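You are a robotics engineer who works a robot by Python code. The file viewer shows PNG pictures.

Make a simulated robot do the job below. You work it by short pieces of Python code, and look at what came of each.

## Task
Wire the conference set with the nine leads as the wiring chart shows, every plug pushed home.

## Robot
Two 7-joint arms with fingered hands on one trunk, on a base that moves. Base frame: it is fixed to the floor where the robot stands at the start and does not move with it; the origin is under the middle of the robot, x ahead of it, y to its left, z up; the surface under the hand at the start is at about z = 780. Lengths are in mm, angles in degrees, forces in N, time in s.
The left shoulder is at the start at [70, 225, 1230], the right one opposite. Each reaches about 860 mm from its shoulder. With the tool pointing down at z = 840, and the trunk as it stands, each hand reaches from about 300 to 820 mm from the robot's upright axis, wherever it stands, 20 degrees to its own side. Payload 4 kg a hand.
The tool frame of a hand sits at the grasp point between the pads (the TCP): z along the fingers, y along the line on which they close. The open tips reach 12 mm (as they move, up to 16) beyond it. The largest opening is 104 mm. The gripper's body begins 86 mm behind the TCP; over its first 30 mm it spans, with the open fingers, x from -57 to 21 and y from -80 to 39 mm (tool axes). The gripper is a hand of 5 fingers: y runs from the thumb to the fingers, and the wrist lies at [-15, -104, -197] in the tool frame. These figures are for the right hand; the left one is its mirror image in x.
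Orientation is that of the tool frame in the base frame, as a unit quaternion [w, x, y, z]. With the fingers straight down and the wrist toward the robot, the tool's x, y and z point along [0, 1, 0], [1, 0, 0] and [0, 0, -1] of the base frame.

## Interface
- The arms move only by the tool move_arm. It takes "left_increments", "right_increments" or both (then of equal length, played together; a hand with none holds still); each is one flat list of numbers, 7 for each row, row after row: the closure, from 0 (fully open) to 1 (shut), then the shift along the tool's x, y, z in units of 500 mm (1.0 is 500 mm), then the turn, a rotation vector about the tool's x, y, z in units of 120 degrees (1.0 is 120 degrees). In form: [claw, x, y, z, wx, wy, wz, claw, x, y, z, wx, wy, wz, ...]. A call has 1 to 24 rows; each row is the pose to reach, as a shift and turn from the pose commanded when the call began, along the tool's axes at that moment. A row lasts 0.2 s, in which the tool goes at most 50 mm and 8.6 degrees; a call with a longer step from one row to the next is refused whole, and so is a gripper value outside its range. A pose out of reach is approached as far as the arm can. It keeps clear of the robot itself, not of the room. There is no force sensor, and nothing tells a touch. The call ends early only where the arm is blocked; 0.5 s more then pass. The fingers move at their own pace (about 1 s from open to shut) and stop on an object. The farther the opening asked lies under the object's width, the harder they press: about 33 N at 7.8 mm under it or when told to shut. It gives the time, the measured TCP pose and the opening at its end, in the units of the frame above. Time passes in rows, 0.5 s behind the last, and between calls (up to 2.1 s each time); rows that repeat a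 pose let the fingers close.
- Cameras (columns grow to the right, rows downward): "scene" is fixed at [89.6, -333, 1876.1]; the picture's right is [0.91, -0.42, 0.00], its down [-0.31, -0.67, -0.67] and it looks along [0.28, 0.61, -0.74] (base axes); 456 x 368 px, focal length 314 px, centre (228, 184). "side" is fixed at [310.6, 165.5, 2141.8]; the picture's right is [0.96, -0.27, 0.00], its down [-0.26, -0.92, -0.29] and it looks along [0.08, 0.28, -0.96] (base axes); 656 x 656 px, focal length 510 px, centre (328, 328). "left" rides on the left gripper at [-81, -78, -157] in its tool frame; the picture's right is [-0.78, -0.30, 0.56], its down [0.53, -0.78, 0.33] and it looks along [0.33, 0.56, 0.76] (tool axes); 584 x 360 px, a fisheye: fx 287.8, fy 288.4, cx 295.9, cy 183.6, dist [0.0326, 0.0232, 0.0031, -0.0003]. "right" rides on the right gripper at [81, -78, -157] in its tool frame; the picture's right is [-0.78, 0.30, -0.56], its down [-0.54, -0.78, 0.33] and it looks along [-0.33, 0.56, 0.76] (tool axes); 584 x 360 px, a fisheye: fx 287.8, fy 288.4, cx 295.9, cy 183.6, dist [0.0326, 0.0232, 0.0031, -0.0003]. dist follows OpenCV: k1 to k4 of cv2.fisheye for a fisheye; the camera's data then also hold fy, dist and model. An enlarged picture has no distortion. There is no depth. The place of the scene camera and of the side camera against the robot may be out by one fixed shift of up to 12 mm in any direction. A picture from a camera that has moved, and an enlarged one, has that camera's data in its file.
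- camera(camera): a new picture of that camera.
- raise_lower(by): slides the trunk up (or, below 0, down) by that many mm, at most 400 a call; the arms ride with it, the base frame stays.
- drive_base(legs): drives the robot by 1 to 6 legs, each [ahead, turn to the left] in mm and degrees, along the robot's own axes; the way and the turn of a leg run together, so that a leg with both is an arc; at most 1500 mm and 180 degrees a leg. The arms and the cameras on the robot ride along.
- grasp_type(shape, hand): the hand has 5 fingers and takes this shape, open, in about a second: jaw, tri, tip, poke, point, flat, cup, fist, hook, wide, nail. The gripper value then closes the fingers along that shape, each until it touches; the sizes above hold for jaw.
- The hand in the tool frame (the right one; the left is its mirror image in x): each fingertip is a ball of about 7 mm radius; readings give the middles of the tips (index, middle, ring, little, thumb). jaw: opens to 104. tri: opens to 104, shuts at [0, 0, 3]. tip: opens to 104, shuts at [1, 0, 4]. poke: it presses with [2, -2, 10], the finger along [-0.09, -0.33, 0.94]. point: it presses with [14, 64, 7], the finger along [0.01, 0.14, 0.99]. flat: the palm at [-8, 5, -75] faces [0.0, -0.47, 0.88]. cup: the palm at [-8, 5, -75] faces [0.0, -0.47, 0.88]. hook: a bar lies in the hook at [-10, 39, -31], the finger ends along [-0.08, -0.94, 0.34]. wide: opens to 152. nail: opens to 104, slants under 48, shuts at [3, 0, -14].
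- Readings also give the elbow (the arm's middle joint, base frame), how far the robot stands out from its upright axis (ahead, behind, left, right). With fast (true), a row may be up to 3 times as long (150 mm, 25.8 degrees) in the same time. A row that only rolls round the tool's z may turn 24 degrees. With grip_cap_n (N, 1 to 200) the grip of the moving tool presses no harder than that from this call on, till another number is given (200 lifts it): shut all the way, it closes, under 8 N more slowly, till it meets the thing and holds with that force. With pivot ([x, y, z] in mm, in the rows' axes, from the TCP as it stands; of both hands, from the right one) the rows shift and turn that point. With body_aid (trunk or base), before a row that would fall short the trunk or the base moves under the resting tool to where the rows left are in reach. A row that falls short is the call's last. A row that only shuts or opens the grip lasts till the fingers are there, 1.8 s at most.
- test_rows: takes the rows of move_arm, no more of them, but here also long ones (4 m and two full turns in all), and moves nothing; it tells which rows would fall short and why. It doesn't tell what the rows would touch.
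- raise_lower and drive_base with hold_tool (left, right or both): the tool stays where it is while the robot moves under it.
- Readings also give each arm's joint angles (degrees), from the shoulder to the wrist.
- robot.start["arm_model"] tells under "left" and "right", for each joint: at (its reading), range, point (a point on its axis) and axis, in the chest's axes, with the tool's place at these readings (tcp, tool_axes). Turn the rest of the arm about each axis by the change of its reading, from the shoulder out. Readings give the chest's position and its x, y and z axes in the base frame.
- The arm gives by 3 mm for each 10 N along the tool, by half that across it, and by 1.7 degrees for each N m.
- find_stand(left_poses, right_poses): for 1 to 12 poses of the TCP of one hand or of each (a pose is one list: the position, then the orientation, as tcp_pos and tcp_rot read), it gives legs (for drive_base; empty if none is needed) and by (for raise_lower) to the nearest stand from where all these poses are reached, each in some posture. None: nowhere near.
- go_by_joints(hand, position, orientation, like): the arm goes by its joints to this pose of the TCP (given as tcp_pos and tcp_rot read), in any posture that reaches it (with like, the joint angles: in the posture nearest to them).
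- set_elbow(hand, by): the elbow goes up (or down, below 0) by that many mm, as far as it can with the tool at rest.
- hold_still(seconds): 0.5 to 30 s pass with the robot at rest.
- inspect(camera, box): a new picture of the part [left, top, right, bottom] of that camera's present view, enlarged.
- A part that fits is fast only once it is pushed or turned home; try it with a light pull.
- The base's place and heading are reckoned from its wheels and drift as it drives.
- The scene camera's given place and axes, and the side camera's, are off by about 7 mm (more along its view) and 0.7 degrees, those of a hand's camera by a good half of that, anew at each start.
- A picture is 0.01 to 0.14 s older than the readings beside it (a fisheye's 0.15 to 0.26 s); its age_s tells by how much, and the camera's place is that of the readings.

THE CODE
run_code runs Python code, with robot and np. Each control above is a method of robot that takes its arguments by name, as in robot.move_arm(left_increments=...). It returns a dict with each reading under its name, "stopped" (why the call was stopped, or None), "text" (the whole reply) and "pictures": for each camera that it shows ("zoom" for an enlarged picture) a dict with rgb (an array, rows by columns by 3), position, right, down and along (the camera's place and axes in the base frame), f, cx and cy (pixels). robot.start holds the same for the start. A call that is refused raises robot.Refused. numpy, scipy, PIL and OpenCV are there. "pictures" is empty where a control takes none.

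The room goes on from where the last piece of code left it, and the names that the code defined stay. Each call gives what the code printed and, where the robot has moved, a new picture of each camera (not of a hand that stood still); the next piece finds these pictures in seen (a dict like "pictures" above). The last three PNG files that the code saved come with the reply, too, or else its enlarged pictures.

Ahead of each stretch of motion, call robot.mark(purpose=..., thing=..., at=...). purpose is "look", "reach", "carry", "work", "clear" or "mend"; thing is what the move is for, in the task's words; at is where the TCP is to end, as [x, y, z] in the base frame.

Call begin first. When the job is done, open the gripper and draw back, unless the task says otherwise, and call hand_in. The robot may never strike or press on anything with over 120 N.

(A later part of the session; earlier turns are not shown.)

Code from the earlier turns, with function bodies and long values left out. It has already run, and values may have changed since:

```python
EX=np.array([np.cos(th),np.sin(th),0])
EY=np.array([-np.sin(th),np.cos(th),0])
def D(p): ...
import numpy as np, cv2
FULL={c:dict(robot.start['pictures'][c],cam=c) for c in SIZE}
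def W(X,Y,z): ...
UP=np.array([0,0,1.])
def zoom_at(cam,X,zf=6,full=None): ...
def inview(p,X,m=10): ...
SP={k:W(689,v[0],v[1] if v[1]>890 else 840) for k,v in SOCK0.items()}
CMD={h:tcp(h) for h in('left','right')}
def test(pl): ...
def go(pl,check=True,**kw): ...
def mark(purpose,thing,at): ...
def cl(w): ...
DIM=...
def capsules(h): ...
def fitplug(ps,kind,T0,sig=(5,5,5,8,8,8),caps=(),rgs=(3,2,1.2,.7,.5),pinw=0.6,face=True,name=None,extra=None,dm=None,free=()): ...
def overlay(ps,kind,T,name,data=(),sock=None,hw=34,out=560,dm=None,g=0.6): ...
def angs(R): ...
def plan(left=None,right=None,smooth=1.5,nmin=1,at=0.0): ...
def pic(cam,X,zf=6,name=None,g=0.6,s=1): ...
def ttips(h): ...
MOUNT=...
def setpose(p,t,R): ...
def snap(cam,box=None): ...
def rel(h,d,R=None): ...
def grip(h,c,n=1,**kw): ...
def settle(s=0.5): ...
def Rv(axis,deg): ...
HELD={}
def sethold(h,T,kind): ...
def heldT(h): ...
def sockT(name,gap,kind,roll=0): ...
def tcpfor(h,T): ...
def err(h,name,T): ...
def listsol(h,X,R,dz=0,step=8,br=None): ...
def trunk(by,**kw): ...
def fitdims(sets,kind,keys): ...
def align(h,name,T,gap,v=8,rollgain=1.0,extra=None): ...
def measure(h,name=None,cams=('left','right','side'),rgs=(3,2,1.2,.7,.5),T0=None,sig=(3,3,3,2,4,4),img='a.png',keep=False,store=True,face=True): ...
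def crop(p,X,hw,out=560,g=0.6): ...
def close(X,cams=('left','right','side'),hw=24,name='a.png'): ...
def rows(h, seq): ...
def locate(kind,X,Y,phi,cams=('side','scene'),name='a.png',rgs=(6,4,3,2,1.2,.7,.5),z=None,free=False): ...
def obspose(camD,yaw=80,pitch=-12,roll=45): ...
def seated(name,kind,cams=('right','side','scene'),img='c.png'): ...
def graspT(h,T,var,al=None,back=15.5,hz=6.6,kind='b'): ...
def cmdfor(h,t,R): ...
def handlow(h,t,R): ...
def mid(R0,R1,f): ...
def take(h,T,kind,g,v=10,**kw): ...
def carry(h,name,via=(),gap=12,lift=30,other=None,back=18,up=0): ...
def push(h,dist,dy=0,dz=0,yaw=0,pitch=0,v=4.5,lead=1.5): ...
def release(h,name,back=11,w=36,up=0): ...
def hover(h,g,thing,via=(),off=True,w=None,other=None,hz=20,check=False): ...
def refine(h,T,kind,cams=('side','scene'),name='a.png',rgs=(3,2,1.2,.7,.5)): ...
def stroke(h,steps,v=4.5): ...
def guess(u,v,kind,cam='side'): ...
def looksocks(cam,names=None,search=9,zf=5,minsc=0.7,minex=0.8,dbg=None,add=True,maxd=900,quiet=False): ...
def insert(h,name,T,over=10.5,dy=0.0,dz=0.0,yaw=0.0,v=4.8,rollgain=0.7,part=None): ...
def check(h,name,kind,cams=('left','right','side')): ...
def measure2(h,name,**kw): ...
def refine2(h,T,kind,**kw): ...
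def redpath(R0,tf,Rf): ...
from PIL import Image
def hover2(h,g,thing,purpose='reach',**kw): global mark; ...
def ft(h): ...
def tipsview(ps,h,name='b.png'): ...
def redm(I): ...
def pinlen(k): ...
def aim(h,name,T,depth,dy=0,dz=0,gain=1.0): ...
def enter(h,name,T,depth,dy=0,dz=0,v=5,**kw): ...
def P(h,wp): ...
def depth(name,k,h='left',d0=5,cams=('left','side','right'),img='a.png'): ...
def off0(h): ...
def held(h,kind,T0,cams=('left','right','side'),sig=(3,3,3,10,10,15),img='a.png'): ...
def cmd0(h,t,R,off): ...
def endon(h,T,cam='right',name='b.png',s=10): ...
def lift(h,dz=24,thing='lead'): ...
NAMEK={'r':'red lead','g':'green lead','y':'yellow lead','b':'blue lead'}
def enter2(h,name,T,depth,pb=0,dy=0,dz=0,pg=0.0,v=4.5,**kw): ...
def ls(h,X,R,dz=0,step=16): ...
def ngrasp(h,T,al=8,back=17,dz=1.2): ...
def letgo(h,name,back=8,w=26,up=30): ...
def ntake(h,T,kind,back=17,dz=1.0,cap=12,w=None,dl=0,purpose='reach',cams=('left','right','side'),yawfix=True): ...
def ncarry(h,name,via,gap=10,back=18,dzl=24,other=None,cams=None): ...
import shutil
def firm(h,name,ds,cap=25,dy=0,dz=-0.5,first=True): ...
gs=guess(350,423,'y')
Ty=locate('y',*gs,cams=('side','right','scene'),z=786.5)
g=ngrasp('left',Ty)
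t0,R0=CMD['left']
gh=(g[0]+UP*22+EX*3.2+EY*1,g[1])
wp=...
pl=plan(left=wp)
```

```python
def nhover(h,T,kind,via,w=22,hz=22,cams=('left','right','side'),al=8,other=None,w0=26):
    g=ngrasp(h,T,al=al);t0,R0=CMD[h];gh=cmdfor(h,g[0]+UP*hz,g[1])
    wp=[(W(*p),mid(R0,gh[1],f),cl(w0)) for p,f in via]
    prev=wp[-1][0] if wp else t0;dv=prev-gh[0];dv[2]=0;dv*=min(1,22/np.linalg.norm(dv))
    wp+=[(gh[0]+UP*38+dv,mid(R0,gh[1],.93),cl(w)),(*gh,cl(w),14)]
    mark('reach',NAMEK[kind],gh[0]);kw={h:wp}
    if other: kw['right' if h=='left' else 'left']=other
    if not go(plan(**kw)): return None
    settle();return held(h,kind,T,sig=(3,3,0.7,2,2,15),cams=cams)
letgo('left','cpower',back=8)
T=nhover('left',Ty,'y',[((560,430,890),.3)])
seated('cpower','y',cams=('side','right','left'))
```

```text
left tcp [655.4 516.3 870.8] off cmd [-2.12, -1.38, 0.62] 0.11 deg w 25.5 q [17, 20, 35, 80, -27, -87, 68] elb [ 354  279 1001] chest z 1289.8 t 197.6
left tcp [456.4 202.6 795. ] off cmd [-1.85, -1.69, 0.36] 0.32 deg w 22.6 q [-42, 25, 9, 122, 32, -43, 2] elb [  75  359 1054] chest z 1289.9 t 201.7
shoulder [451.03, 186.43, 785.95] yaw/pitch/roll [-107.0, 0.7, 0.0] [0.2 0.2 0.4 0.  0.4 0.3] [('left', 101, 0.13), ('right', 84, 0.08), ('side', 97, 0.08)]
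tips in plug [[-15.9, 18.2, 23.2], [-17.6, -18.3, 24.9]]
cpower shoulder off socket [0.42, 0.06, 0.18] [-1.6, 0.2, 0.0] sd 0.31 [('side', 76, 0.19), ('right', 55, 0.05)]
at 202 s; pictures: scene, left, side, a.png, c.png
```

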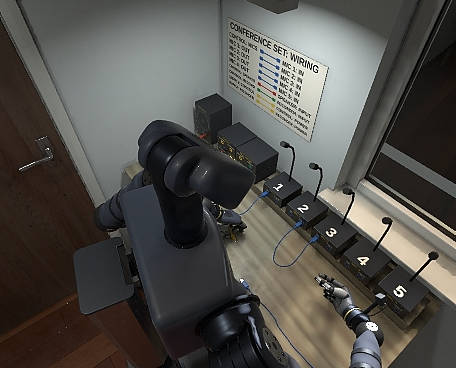

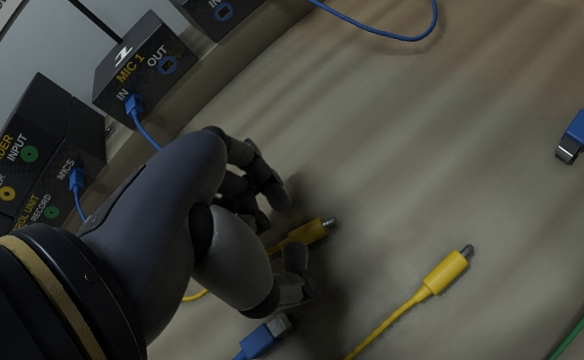

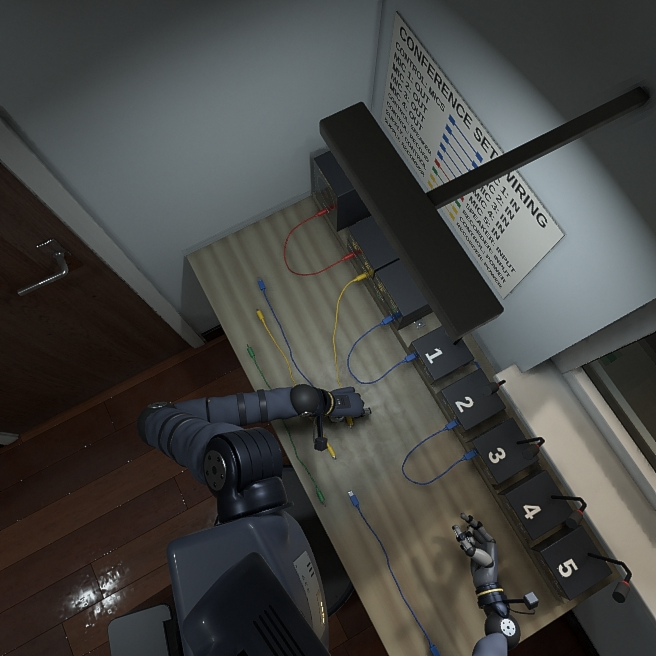

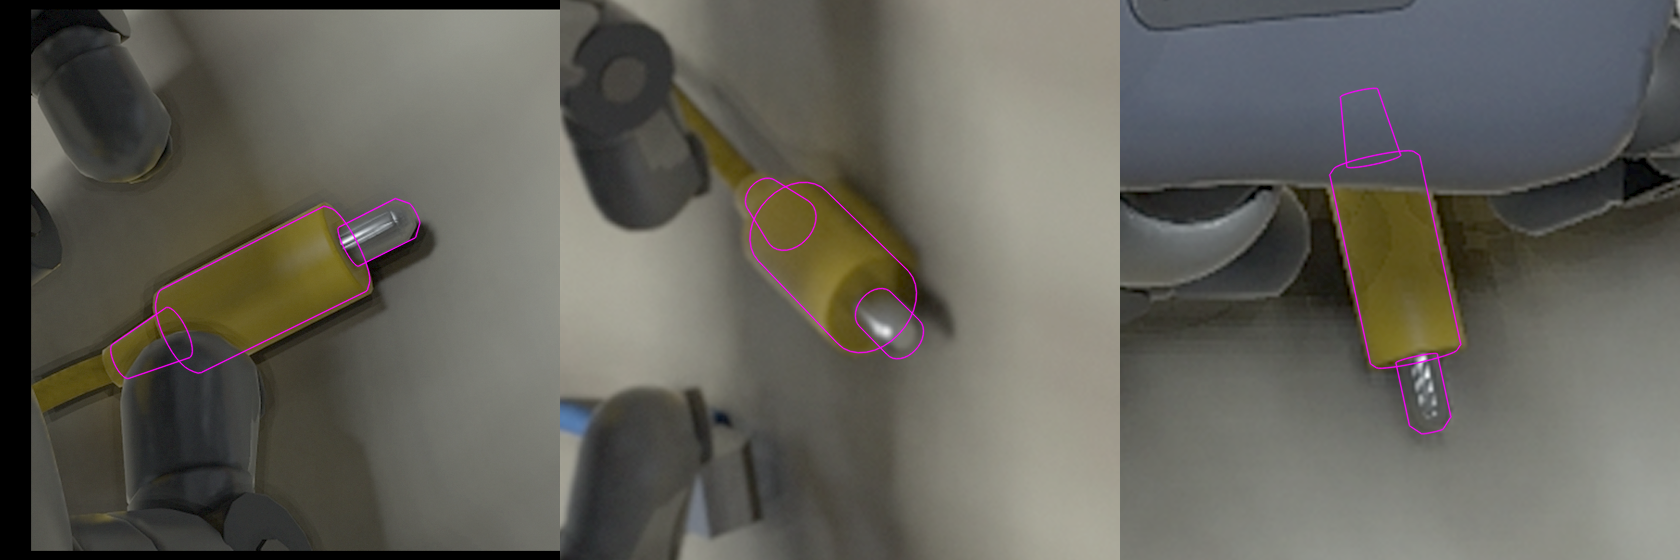

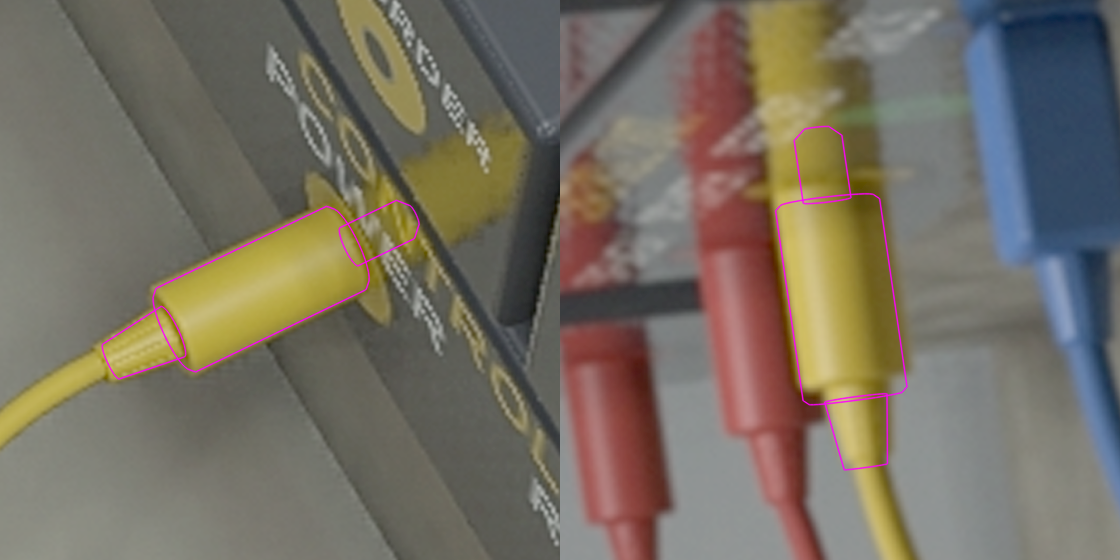

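```python
DIM['y'].update(d=12.7,b0=3.9,b1=2.7)
T=held('left','y',T,sig=(2,2,0.7,2,2,15))
Tq=ntake('left',T,'y',back=17,dz=0.8)
shutil.copy('a.png','b.png')
if Tq is not None and ft('left')[2]>19:
    T=ncarry('left','sctl',[((462,260,865),.12),((490,420,915),.45),((555,555,925),.85)],gap=12)
```

```text
shoulder [451.14, 186.51, 785.72] yaw/pitch/roll [-106.6, 1.4, -0.0] [0.2 0.2 0.4 0.  0.4 0.3] [('left', 99, 0.08), ('right', 87, 0.11), ('side', 95, 0.1)]
tips in plug [[-15.3, 18.2, 23.7], [-17.3, -18.2, 25.4]]
shift [  0.    0.1 -23.7] dyaw 0.2
left tcp [457.4 203.8 774.4] off cmd [-0.91, -0.66, 3.47] 0.38 deg w 11.1 q [-41, 25, 8, 118, 33, -40, 0] elb [  81  359 1052] chest z 1289.9 t 204.1
(array([ -4.3,   9.5, -14.4]), array([ -3.1, -13.1, -16.2]), 22.7, 9.2)
shoulder [449.09, 187.01, 785.42] yaw/pitch/roll [-108.9, 2.3, 0.1] [0.2 0.2 0.4 0.  0.5 0.4] [('left', 81, 0.08), ('right', 75, 0.11), ('side', 75, 0.07)]
tips in plug [[-15.8, 10.6, 1.7], [-16.3, -12.0, 3.3]]
left tcp [455.8 203.2 796.9] off cmd [-2.47, -1.23, 1.97] 0.24 deg w 7.1 q [-42, 26, 9, 122, 33, -43, 2] elb [  76  364 1057] chest z 1289.8 t 205.6
(array([ -5.4,   9.1, -14.2]), array([ -3.1, -13.1, -16.2]), 22.4, 7.1)
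left tcp [637.2 583.2 902. ] off cmd [-4.04, 0.65, 0.04] 0.19 deg w 6.9 q [7, 38, 29, 79, -5, -88, 73] elb [ 322  372 1041] chest z 1289.6 t 209.7
(array([ -5.4,   9.1, -14.2]), array([ -2.4, -12.8, -14.8]), 22.1, 6.9)
left 0 [0.0, 0.0, 0.0, 0.0, -0.0, 0.0] | right 4 [0.49, -1.09, 0.52, -0.02, 0.09, -0.06] | 
tip off socket (X,Y,z) [-11.88, 0.42, -1.34]  yaw/pitch/roll [-1.2, 0.2, 0.1] sd [0.3, 1.0, 0.3, 0.0, 0.4, 0.5] [('left', 92, 0.06), ('right', 127, 0.19)] [[-0.8, -0.2, -0.4], [0.1, 0.0, 0.0], [0.0, 0.0, 0.0]]
moved in hand [0.7, -1.2, -1.0] [0.0, -0.0, -1.2] tips in plug [[-15.6, 11.1, 2.6], [-17.3, -10.9, 2.8]]
at 210 s; pictures: scene, left, side, b.png, a.png
```

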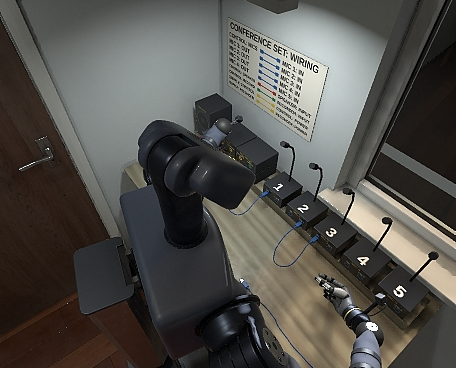

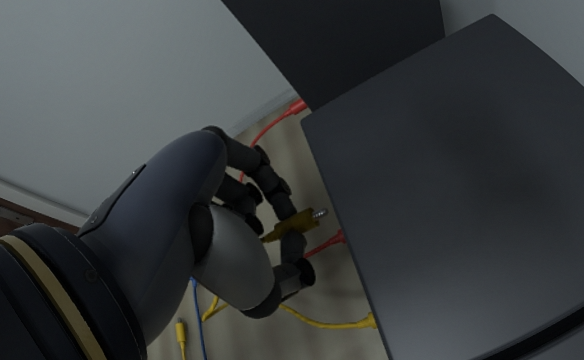

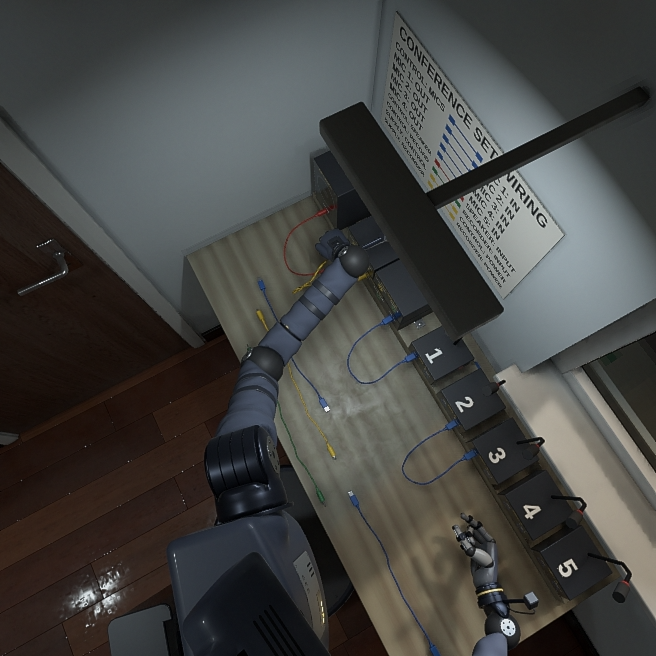

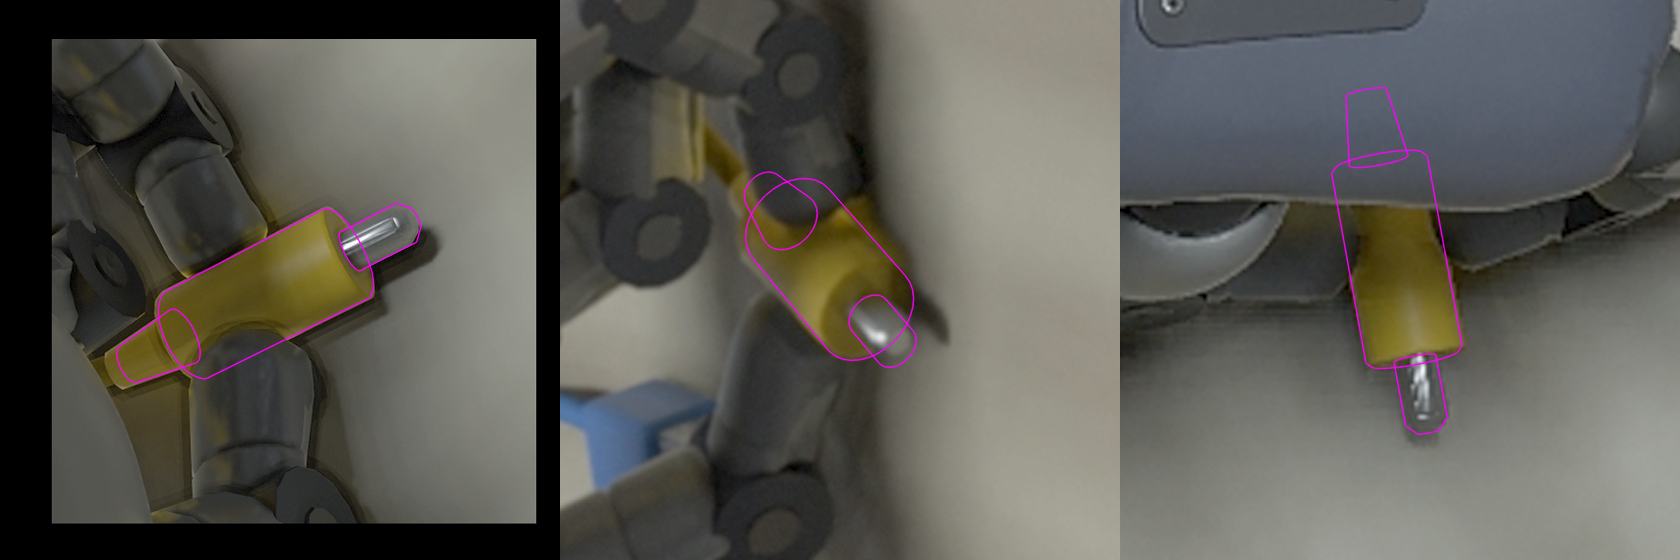

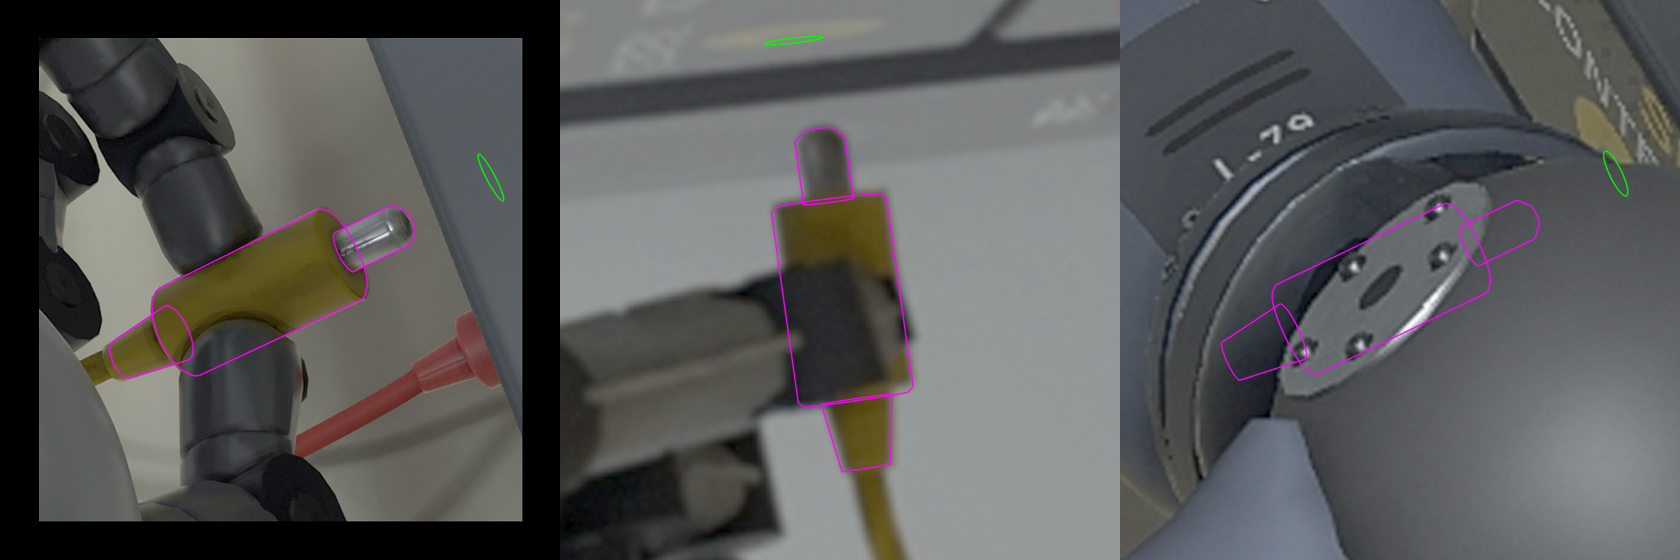

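```python
KIND={'spk':'r','cspk':'r','cpower':'y','sctl':'y','srec':'y','rpower':'y','record':'g','rinput':'g'}
def refcheck(cam,names,img='b.png'):
    ims=[]
    for nm in names:
        k=KIND.get(nm,'b');T0=(SP[nm],np.array([EX,EY,UP]).T);c0=T0[0]-EX*28
        if not inview(FULL[cam],c0,4): continue
        p=zoom_at(cam,c0);p['sn']=0.4
        Tq,sd,info=fitplug([p],k,T0,sig=(2,2,0.01,0.01,0.01,0.01),face=False,caps=capsules('left')+capsules('right'),rgs=(2.5,1.5,1,.6))
        print(nm,np.round(D(Tq[0]-T0[0]),2),sd[:2],info)
        overlay([p],k,(T0[0]-EX*0,T0[1]),'t.png',hw=44);ims.append(np.asarray(Image.open('t.png').convert('RGB'))[:560,:560])
    Image.fromarray(np.hstack(ims)).save(img)
refcheck('left',['cspk','cpower','spk'])
```

```text
cspk [-0.   0.3  0. ] [0.5 0.4] [('left', 31, 0.05)]
cpower [0.2 0.6 0. ] [0.4 0.4] [('left', 30, 0.08)]
spk [-0.1  0.   0. ] [0.5 0.6] [('left', 71, 0.14)]
at 210 s; pictures: t.png, b.png
```

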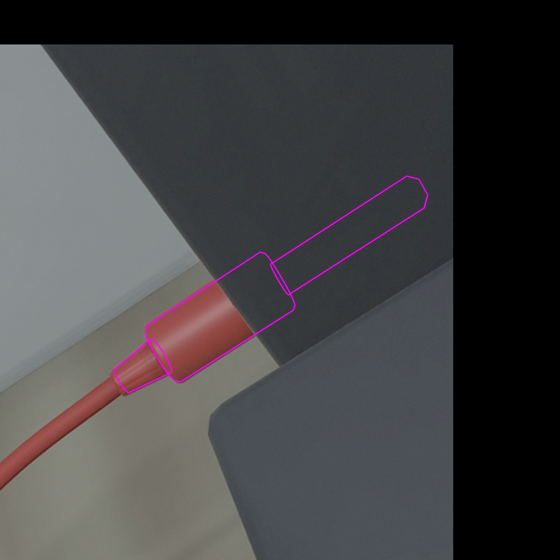

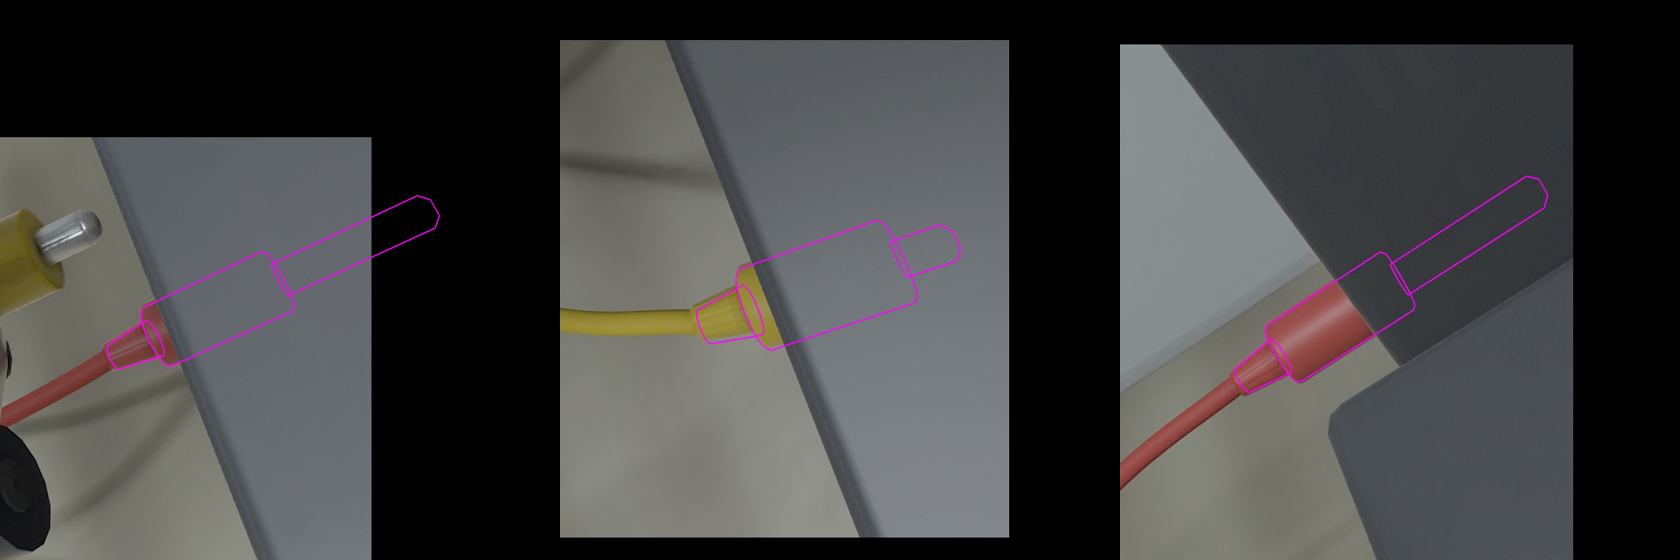

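```python
enter2('left','sctl',T,5,pb=0,pg=1.0,dy=0.8,v=3.5)
print(ft('left'))
T,ps=measure2('left','sctl',cams=('left','right'))
```

```text
left tcp [653.6 581.9 903.9] off cmd [-4.45, -0.55, 0.51] 0.18 deg w 6.6 q [12, 38, 26, 74, -7, -88, 74] elb [ 339  370 1046] chest z 1289.6 t 211.8
(array([ -3.5,   8.5, -14.7]), array([ -3. , -13. , -15.8]), 21.5, 6.6)
left 0 [0.0, -0.0, -0.0, 0.0, -0.0, 0.0] | right 4 [0.86, -0.95, 0.83, 0.08, 0.11, 0.04] | 
tip off socket (X,Y,z) [3.3, -0.75, 0.25]  yaw/pitch/roll [-0.2, -0.7, -0.1] sd [0.6, 1.1, 0.4, 0.0, 0.5, 1.7] [('left', 20, 0.04), ('right', 84, 0.07)] [[-0.0, -0.1, -0.2], [-0.0, 0.0, 0.0]]
moved in hand [-0.5, -0.1, 0.0] [0.0, 0.5, -0.3] tips in plug [[-17.1, 10.4, 2.7], [-16.3, -11.0, 3.7]]
at 212 s; pictures: scene, left, side, a.png
```

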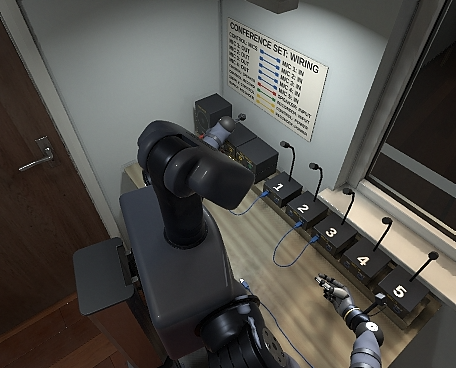

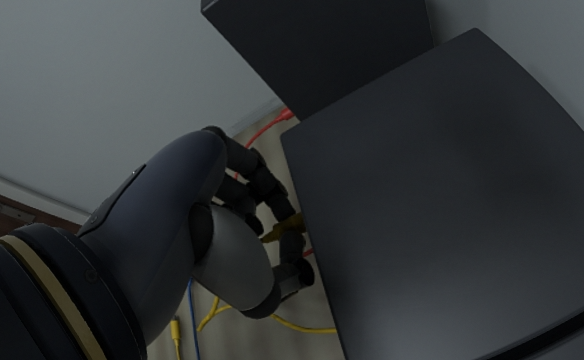

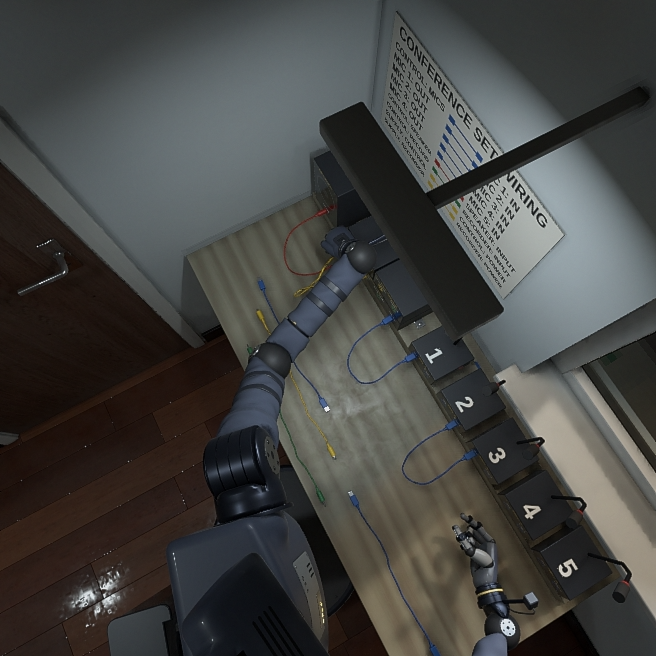

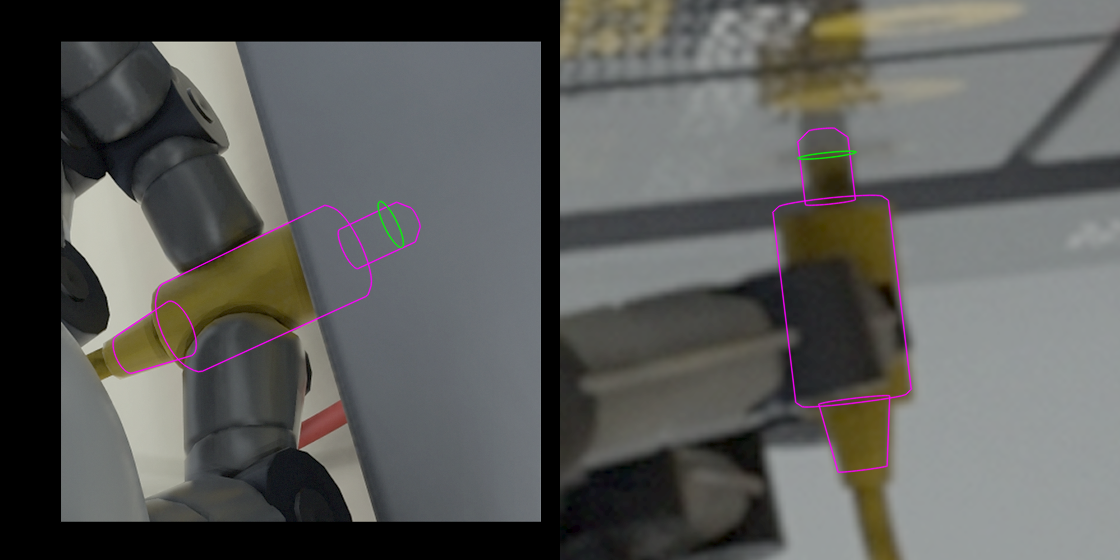

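```python
firm('left','sctl',(2.5,6,10,13,15.5),dz=-0.3,dy=0.3)
T,ps=measure2('left','sctl',cams=('right',))
gs=guess(251,352,'g');TgL=locate('g',*gs,cams=('side','right'),z=786.3,name='b.png')
pic('side',W(430,450,790),zf=2.5,name='c.png')
```

```text
left tcp [662.4 581.5 903.8] off cmd [-11.11, -1.21, 0.71] 0.39 deg w 6.1 q [14, 39, 24, 71, -6, -87, 75] elb [ 345  371 1050] chest z 1289.0 t 213.9
(array([ -3.5,   8.5, -14.7]), array([ -1.4, -12.1, -16. ]), 20.7, 6.1)
right 5 [0.83, -0.87, 1.26, 0.11, 0.12, 0.08] | 
tip off socket (X,Y,z) [10.74, -0.37, 1.37]  yaw/pitch/roll [0.5, 1.8, -0.1] sd [0.5, 3.0, 0.5, 0.0, 0.9, 3.9] [('right', 55, 0.07)] [[-0.0, 0.0, 0.0]]
moved in hand [-1.2, 0.4, 0.8] [0.0, -2.5, 0.4] tips in plug [[-15.7, 10.2, 2.6], [-16.6, -10.5, 3.6]]
guess [307.9 495.2 787. ] 82
shoulder [308.3, 502.49, 785.98] yaw/pitch/roll [88.5, 0.1, -0.0] centre [308.  489.5 785.9] [('side', 109, 0.07), ('right', 83, 0.05)]
at 214 s; pictures: scene, left, side, a.png, b.png, c.png
```

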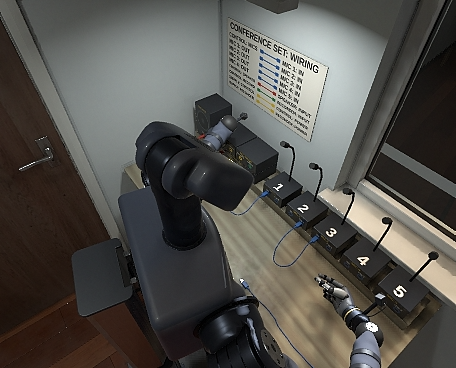

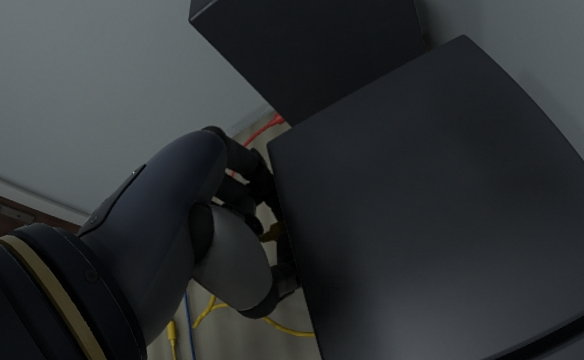

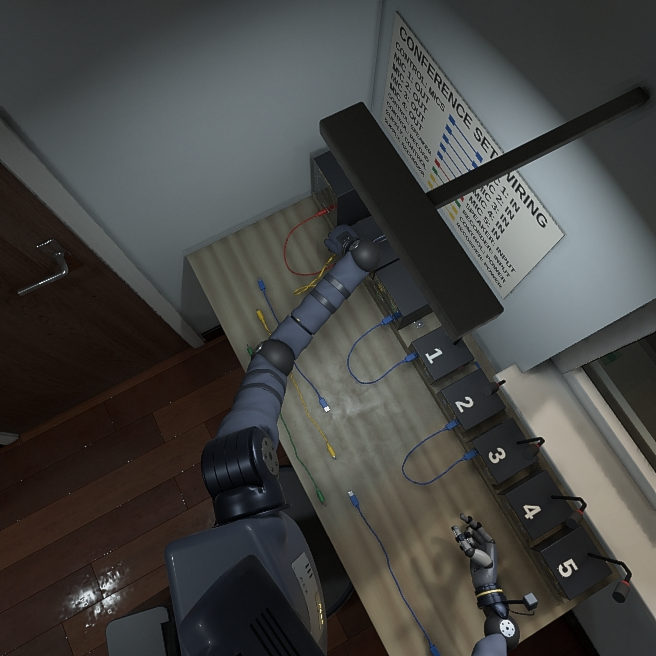

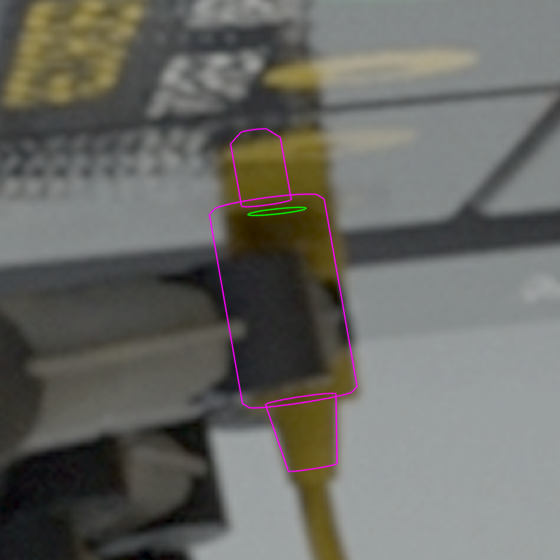

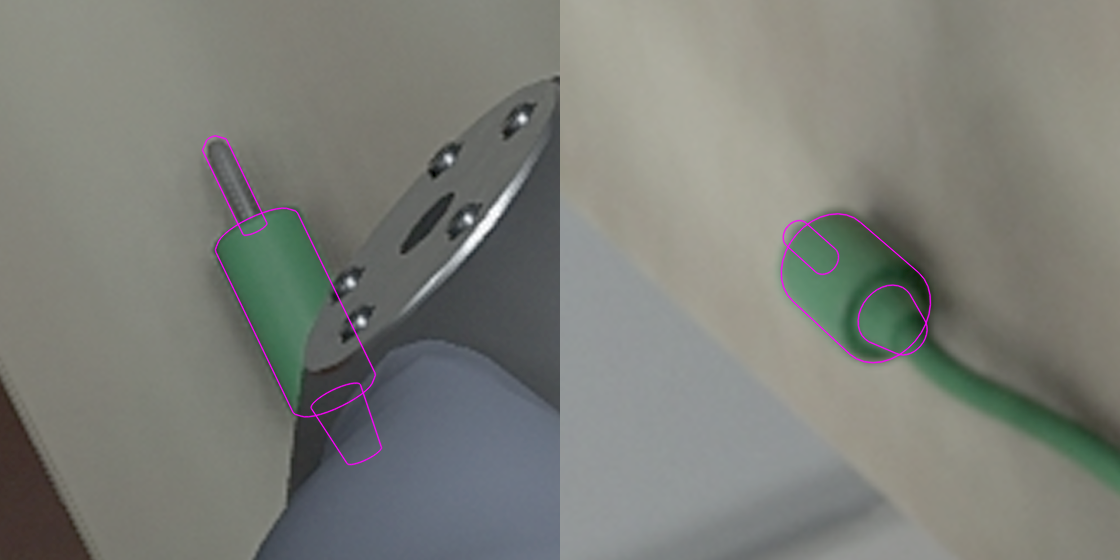

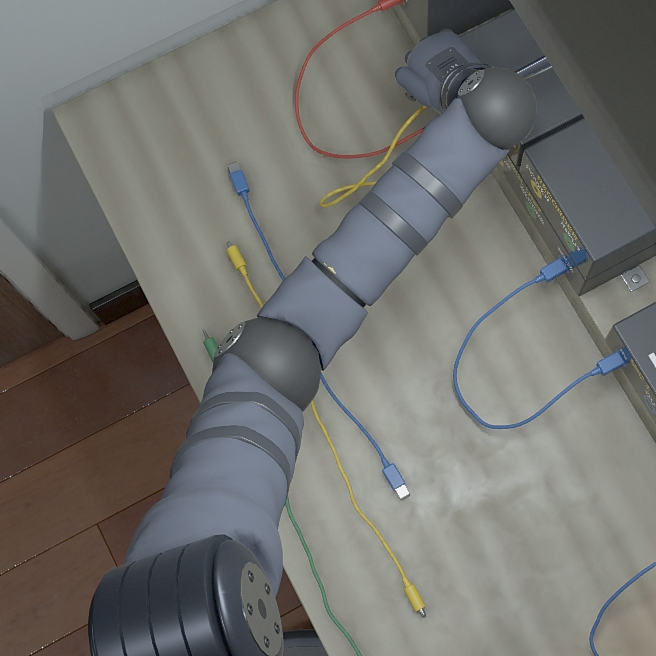

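```python
g=ngrasp('left',TgL);t0,R0=CMD['left']
gh=(g[0]+UP*22+EX*3.2+EY*1,g[1])
wp=[(t0-EX*14+UP*30,R0,cl(26),18),(W(540,520,950),mid(R0,gh[1],.25),cl(26)),(W(400,485,900),mid(R0,gh[1],.65),cl(26)),(gh[0]+UP*38+EX*22,mid(R0,gh[1],.93),cl(22)),(*gh,cl(22),14),(gh[0]-UP*24,gh[1])]
pl=plan(left=wp);ok=test(pl);print(len(pl['left'][0]),ok)
if ok:
    letgo('left','sctl',back=9)
    T=nhover('left',TgL,'g',[((540,520,950),.25),((400,485,900),.65)])
    seated('sctl','y',cams=('side','right'))
```

```text
18 True
left tcp [655.7 582.6 934.4] off cmd [-2.83, -0.1, 1.31] 0.20 deg w 27.0 q [12, 40, 26, 77, -5, -92, 72] elb [ 342  378 1054] chest z 1289.9 t 215.8
left tcp [308. 484. 793.] off cmd [-2.37, -1.0, -0.5] 0.18 deg w 21.8 q [-1, -2, 67, 100, -36, -111, 117] elb [231 185 959] chest z 1290.5 t 219.4
shoulder [309.19, 500.73, 785.27] yaw/pitch/roll [89.2, -1.2, -0.0] [0.5 0.4 0.4 0.  0.7 0.4] [('left', 100, 0.11), ('right', 82, 0.07)]
tips in plug [[-16.5, 18.9, 22.0], [-16.4, -18.0, 22.9]]
sctl shoulder off socket [0.52, 0.2, -0.24] [-1.5, 1.2, 0.0] sd 0.30 [('side', 75, 0.07), ('right', 80, 0.05)]
at 220 s; pictures: scene, left, side, a.png, c.png
```

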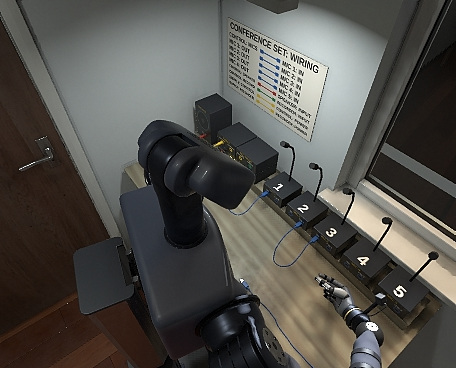

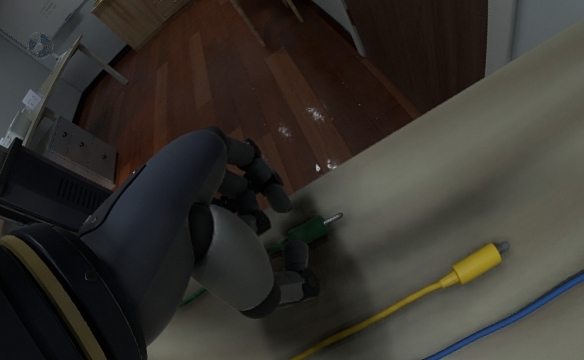

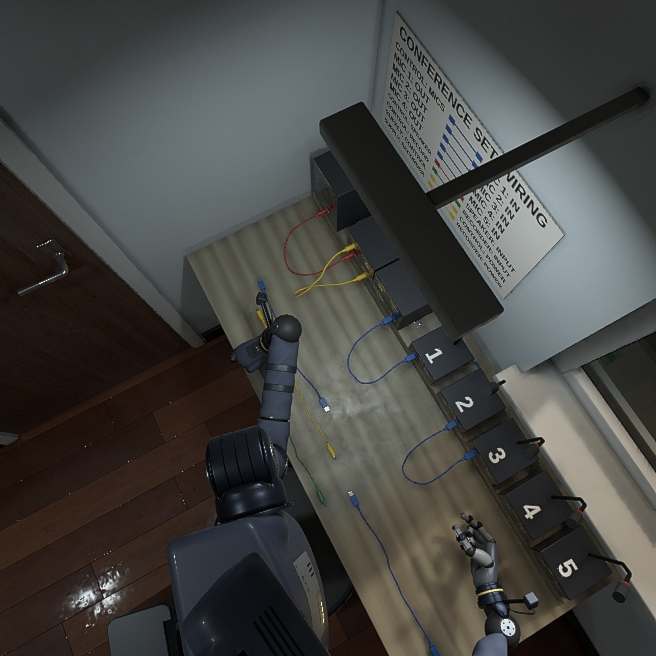

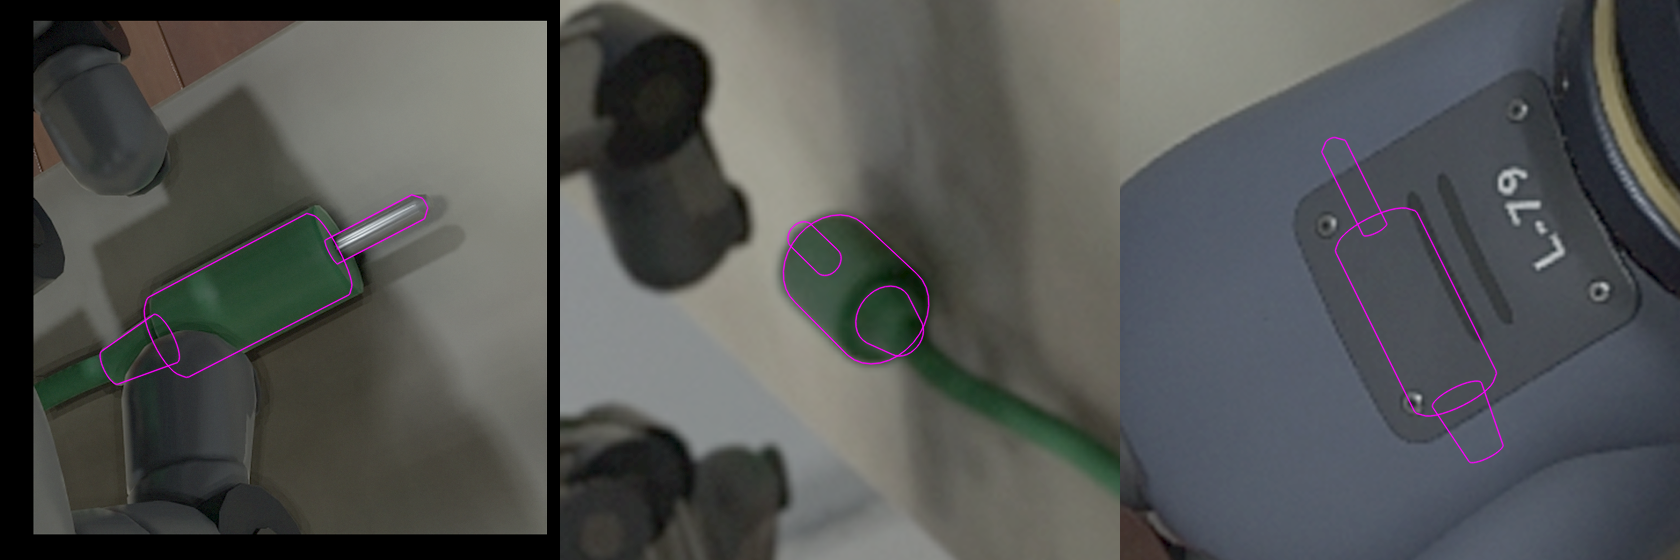

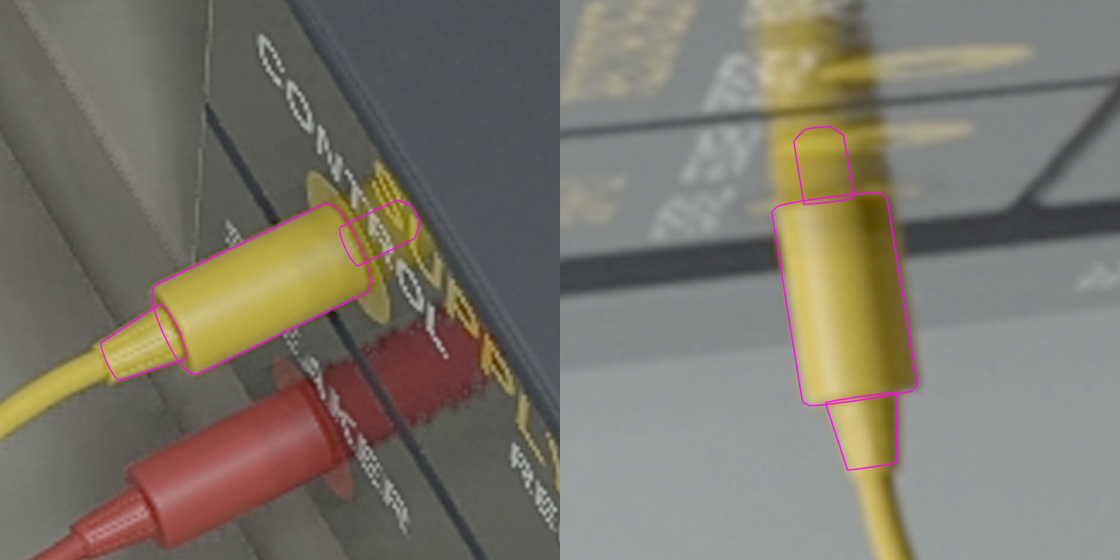

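```python
DIM['g'].update(d=12.3)
T=held('left','g',(T[0]+T[1][:,0]*1.4,T[1]),sig=(2,2,0.7,2,2,15),cams=('left','right'))
Tq=ntake('left',T,'g',back=17,dz=1.4,cams=('left','right'))
shutil.copy('a.png','b.png')
if Tq is not None and ft('left')[2]>19:
    T=ncarry('left','record',[((320,555,930),.2),((365,610,1100),.52),((490,505,1000),.8),((560,452,885),.95)],gap=22,back=12)
```

```text
shoulder [309.07, 500.69, 784.95] yaw/pitch/roll [90.2, -2.3, 0.0] [0.5 0.4 0.4 0.  0.7 0.4] [('left', 100, 0.11), ('right', 81, 0.08)]
tips in plug [[-16.5, 19.0, 22.0], [-17.1, -17.9, 22.9]]
shift [  0.6  -1.  -21. ] dyaw -1.6
left tcp [308.5 482.  772.9] off cmd [-2.46, -1.92, 0.44] 0.19 deg w 10.6 q [0, -2, 68, 97, -37, -109, 120] elb [233 187 959] chest z 1290.5 t 221.9
(array([ -3.9,   9.5, -14.9]), array([ -2.9, -12.6, -16.3]), 22.2, 9.7)
shoulder [310.99, 500.7, 784.91] yaw/pitch/roll [85.7, -3.7, -0.2] [0.5 0.5 0.5 0.  1.2 0.8] [('left', 78, 0.14), ('right', 38, 0.1)]
tips in plug [[-17.4, 11.3, 2.3], [-17.0, -10.8, 3.6]]
left tcp [307.9 482.7 797.5] off cmd [-3.03, -1.28, 1.04] 0.22 deg w 6.8 q [0, -1, 68, 101, -37, -112, 117] elb [233 189 959] chest z 1290.4 t 223.4
(array([ -4.9,   9.7, -14. ]), array([ -2.9, -13.6, -14.6]), 23.4, 6.8)
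left tcp [623.6 446.7 839.6] off cmd [-4.53, -1.06, 0.04] 0.29 deg w 6.5 q [4, 14, 29, 94, -24, -86, 80] elb [285 254 975] chest z 1290.4 t 227.8
(array([ -4.9,   9.7, -14. ]), array([ -2.5, -13.7, -14.8]), 23.5, 6.5)
left 0 [-0.0, -0.0, -0.0, 0.0, -0.0, 0.0] | right 4 [0.68, -0.69, 1.1, 0.07, 0.08, 0.05] | 
tip off socket (X,Y,z) [-22.62, 2.67, 2.39]  yaw/pitch/roll [4.3, 3.3, -0.2] sd [0.4, 0.5, 0.3, 0.0, 0.5, 0.5] [('left', 97, 0.11), ('right', 71, 0.06), ('side', 14, 0.38)] [[1.1, -0.1, -0.1], [-0.0, 0.0, 0.0], [-0.0, 0.0, -0.0]]
moved in hand [2.2, 0.7, 1.9] [-0.0, -3.4, 4.2] tips in plug [[-17.6, 12.1, 0.8], [-20.0, -11.3, 1.4]]
at 229 s; pictures: scene, left, side, b.png, a.png
```

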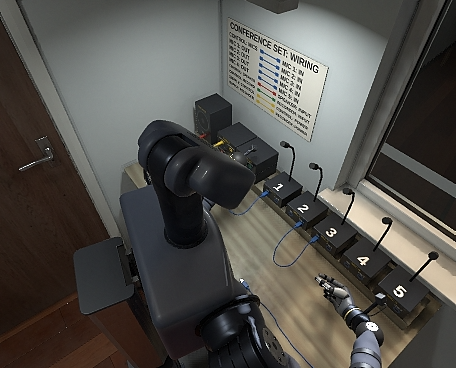

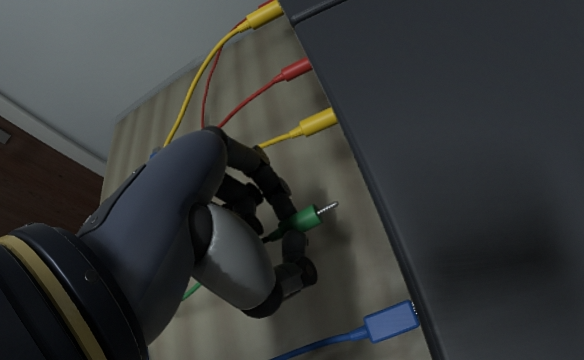

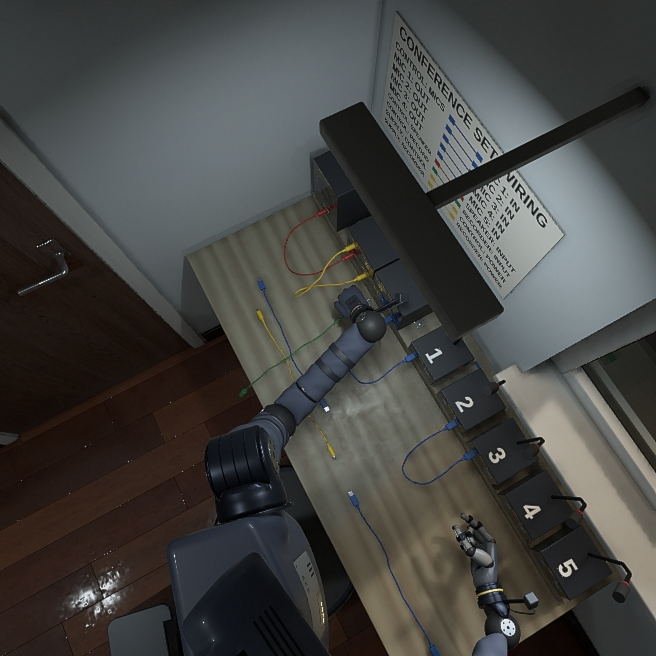

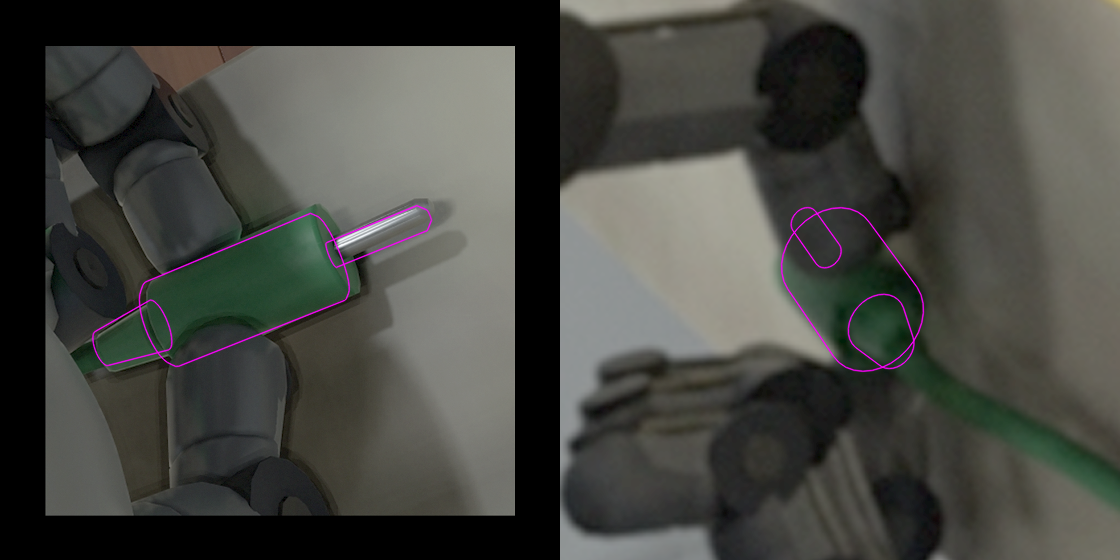

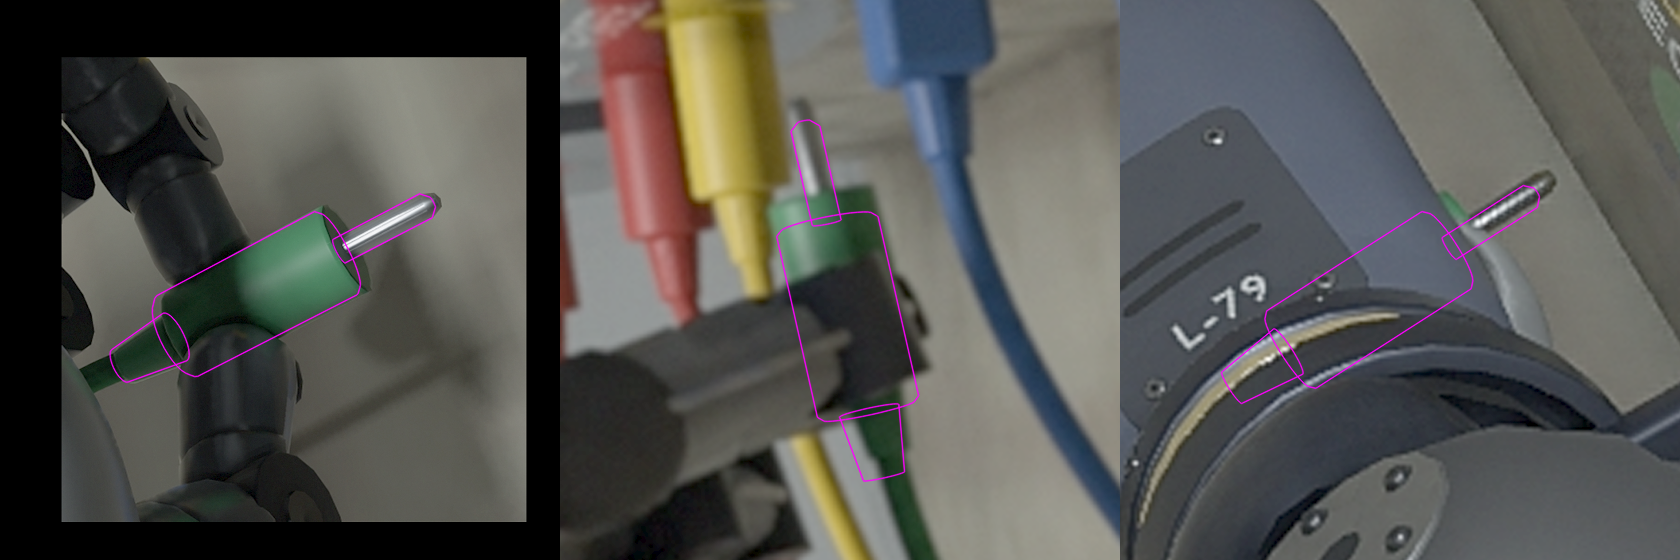

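```python
T0=(T[0]+T[1][:,0]*2.5,T[1])
ps=[zoom_at(c,T0[0]-T0[1][:,0]*6) for c in ('left','right','side')]
for p in ps: p['sn']=0.6 if p['cam'] in MOUNT else 0.2
res=fitplug(ps,'g',T0,sig=(1.5,1.5,1.5,3,3,3),caps=capsules('left'),rgs=(1.5,1.2,.8,.5,.4),face=False,free=('L','d','pl'))
print(res[1:] if len(res)>2 else res)
T2=res[0];print(D(T2[0]+T2[1][:,0]*14-SP['record']),angs(T2[1]),DIM['g'])
overlay(ps,'g',T2,'a.png',sock=SP['record'])
refcheck('left',['cpower','mics','cspk'],img='b.png')
```

```text
(array([0.4, 0.4, 0.5, 0. , 0.4, 0.4]), [('left', 104, 0.1), ('right', 108, 0.09), ('side', 22, 0.18)])
[-20.4   2.4   3.5] [ 3.1  5.7 -0.1] {'L': 26, 'd': 12.3, 'pl': 14, 'pd': 3.5, 'ch': 1.0, 'b0': 3.6, 'b1': 2.5}
cpower [-2.2 -0.4  0. ] [0.4 0.5] [('left', 106, 0.06)]
mics [-2.2 -1.5  0. ] [0.4 0.4] [('left', 97, 0.27)]
cspk [-2.4 -1.1  0. ] [0.4 0.6] [('left', 104, 0.22)]
at 229 s; pictures: a.png, t.png, b.png
```

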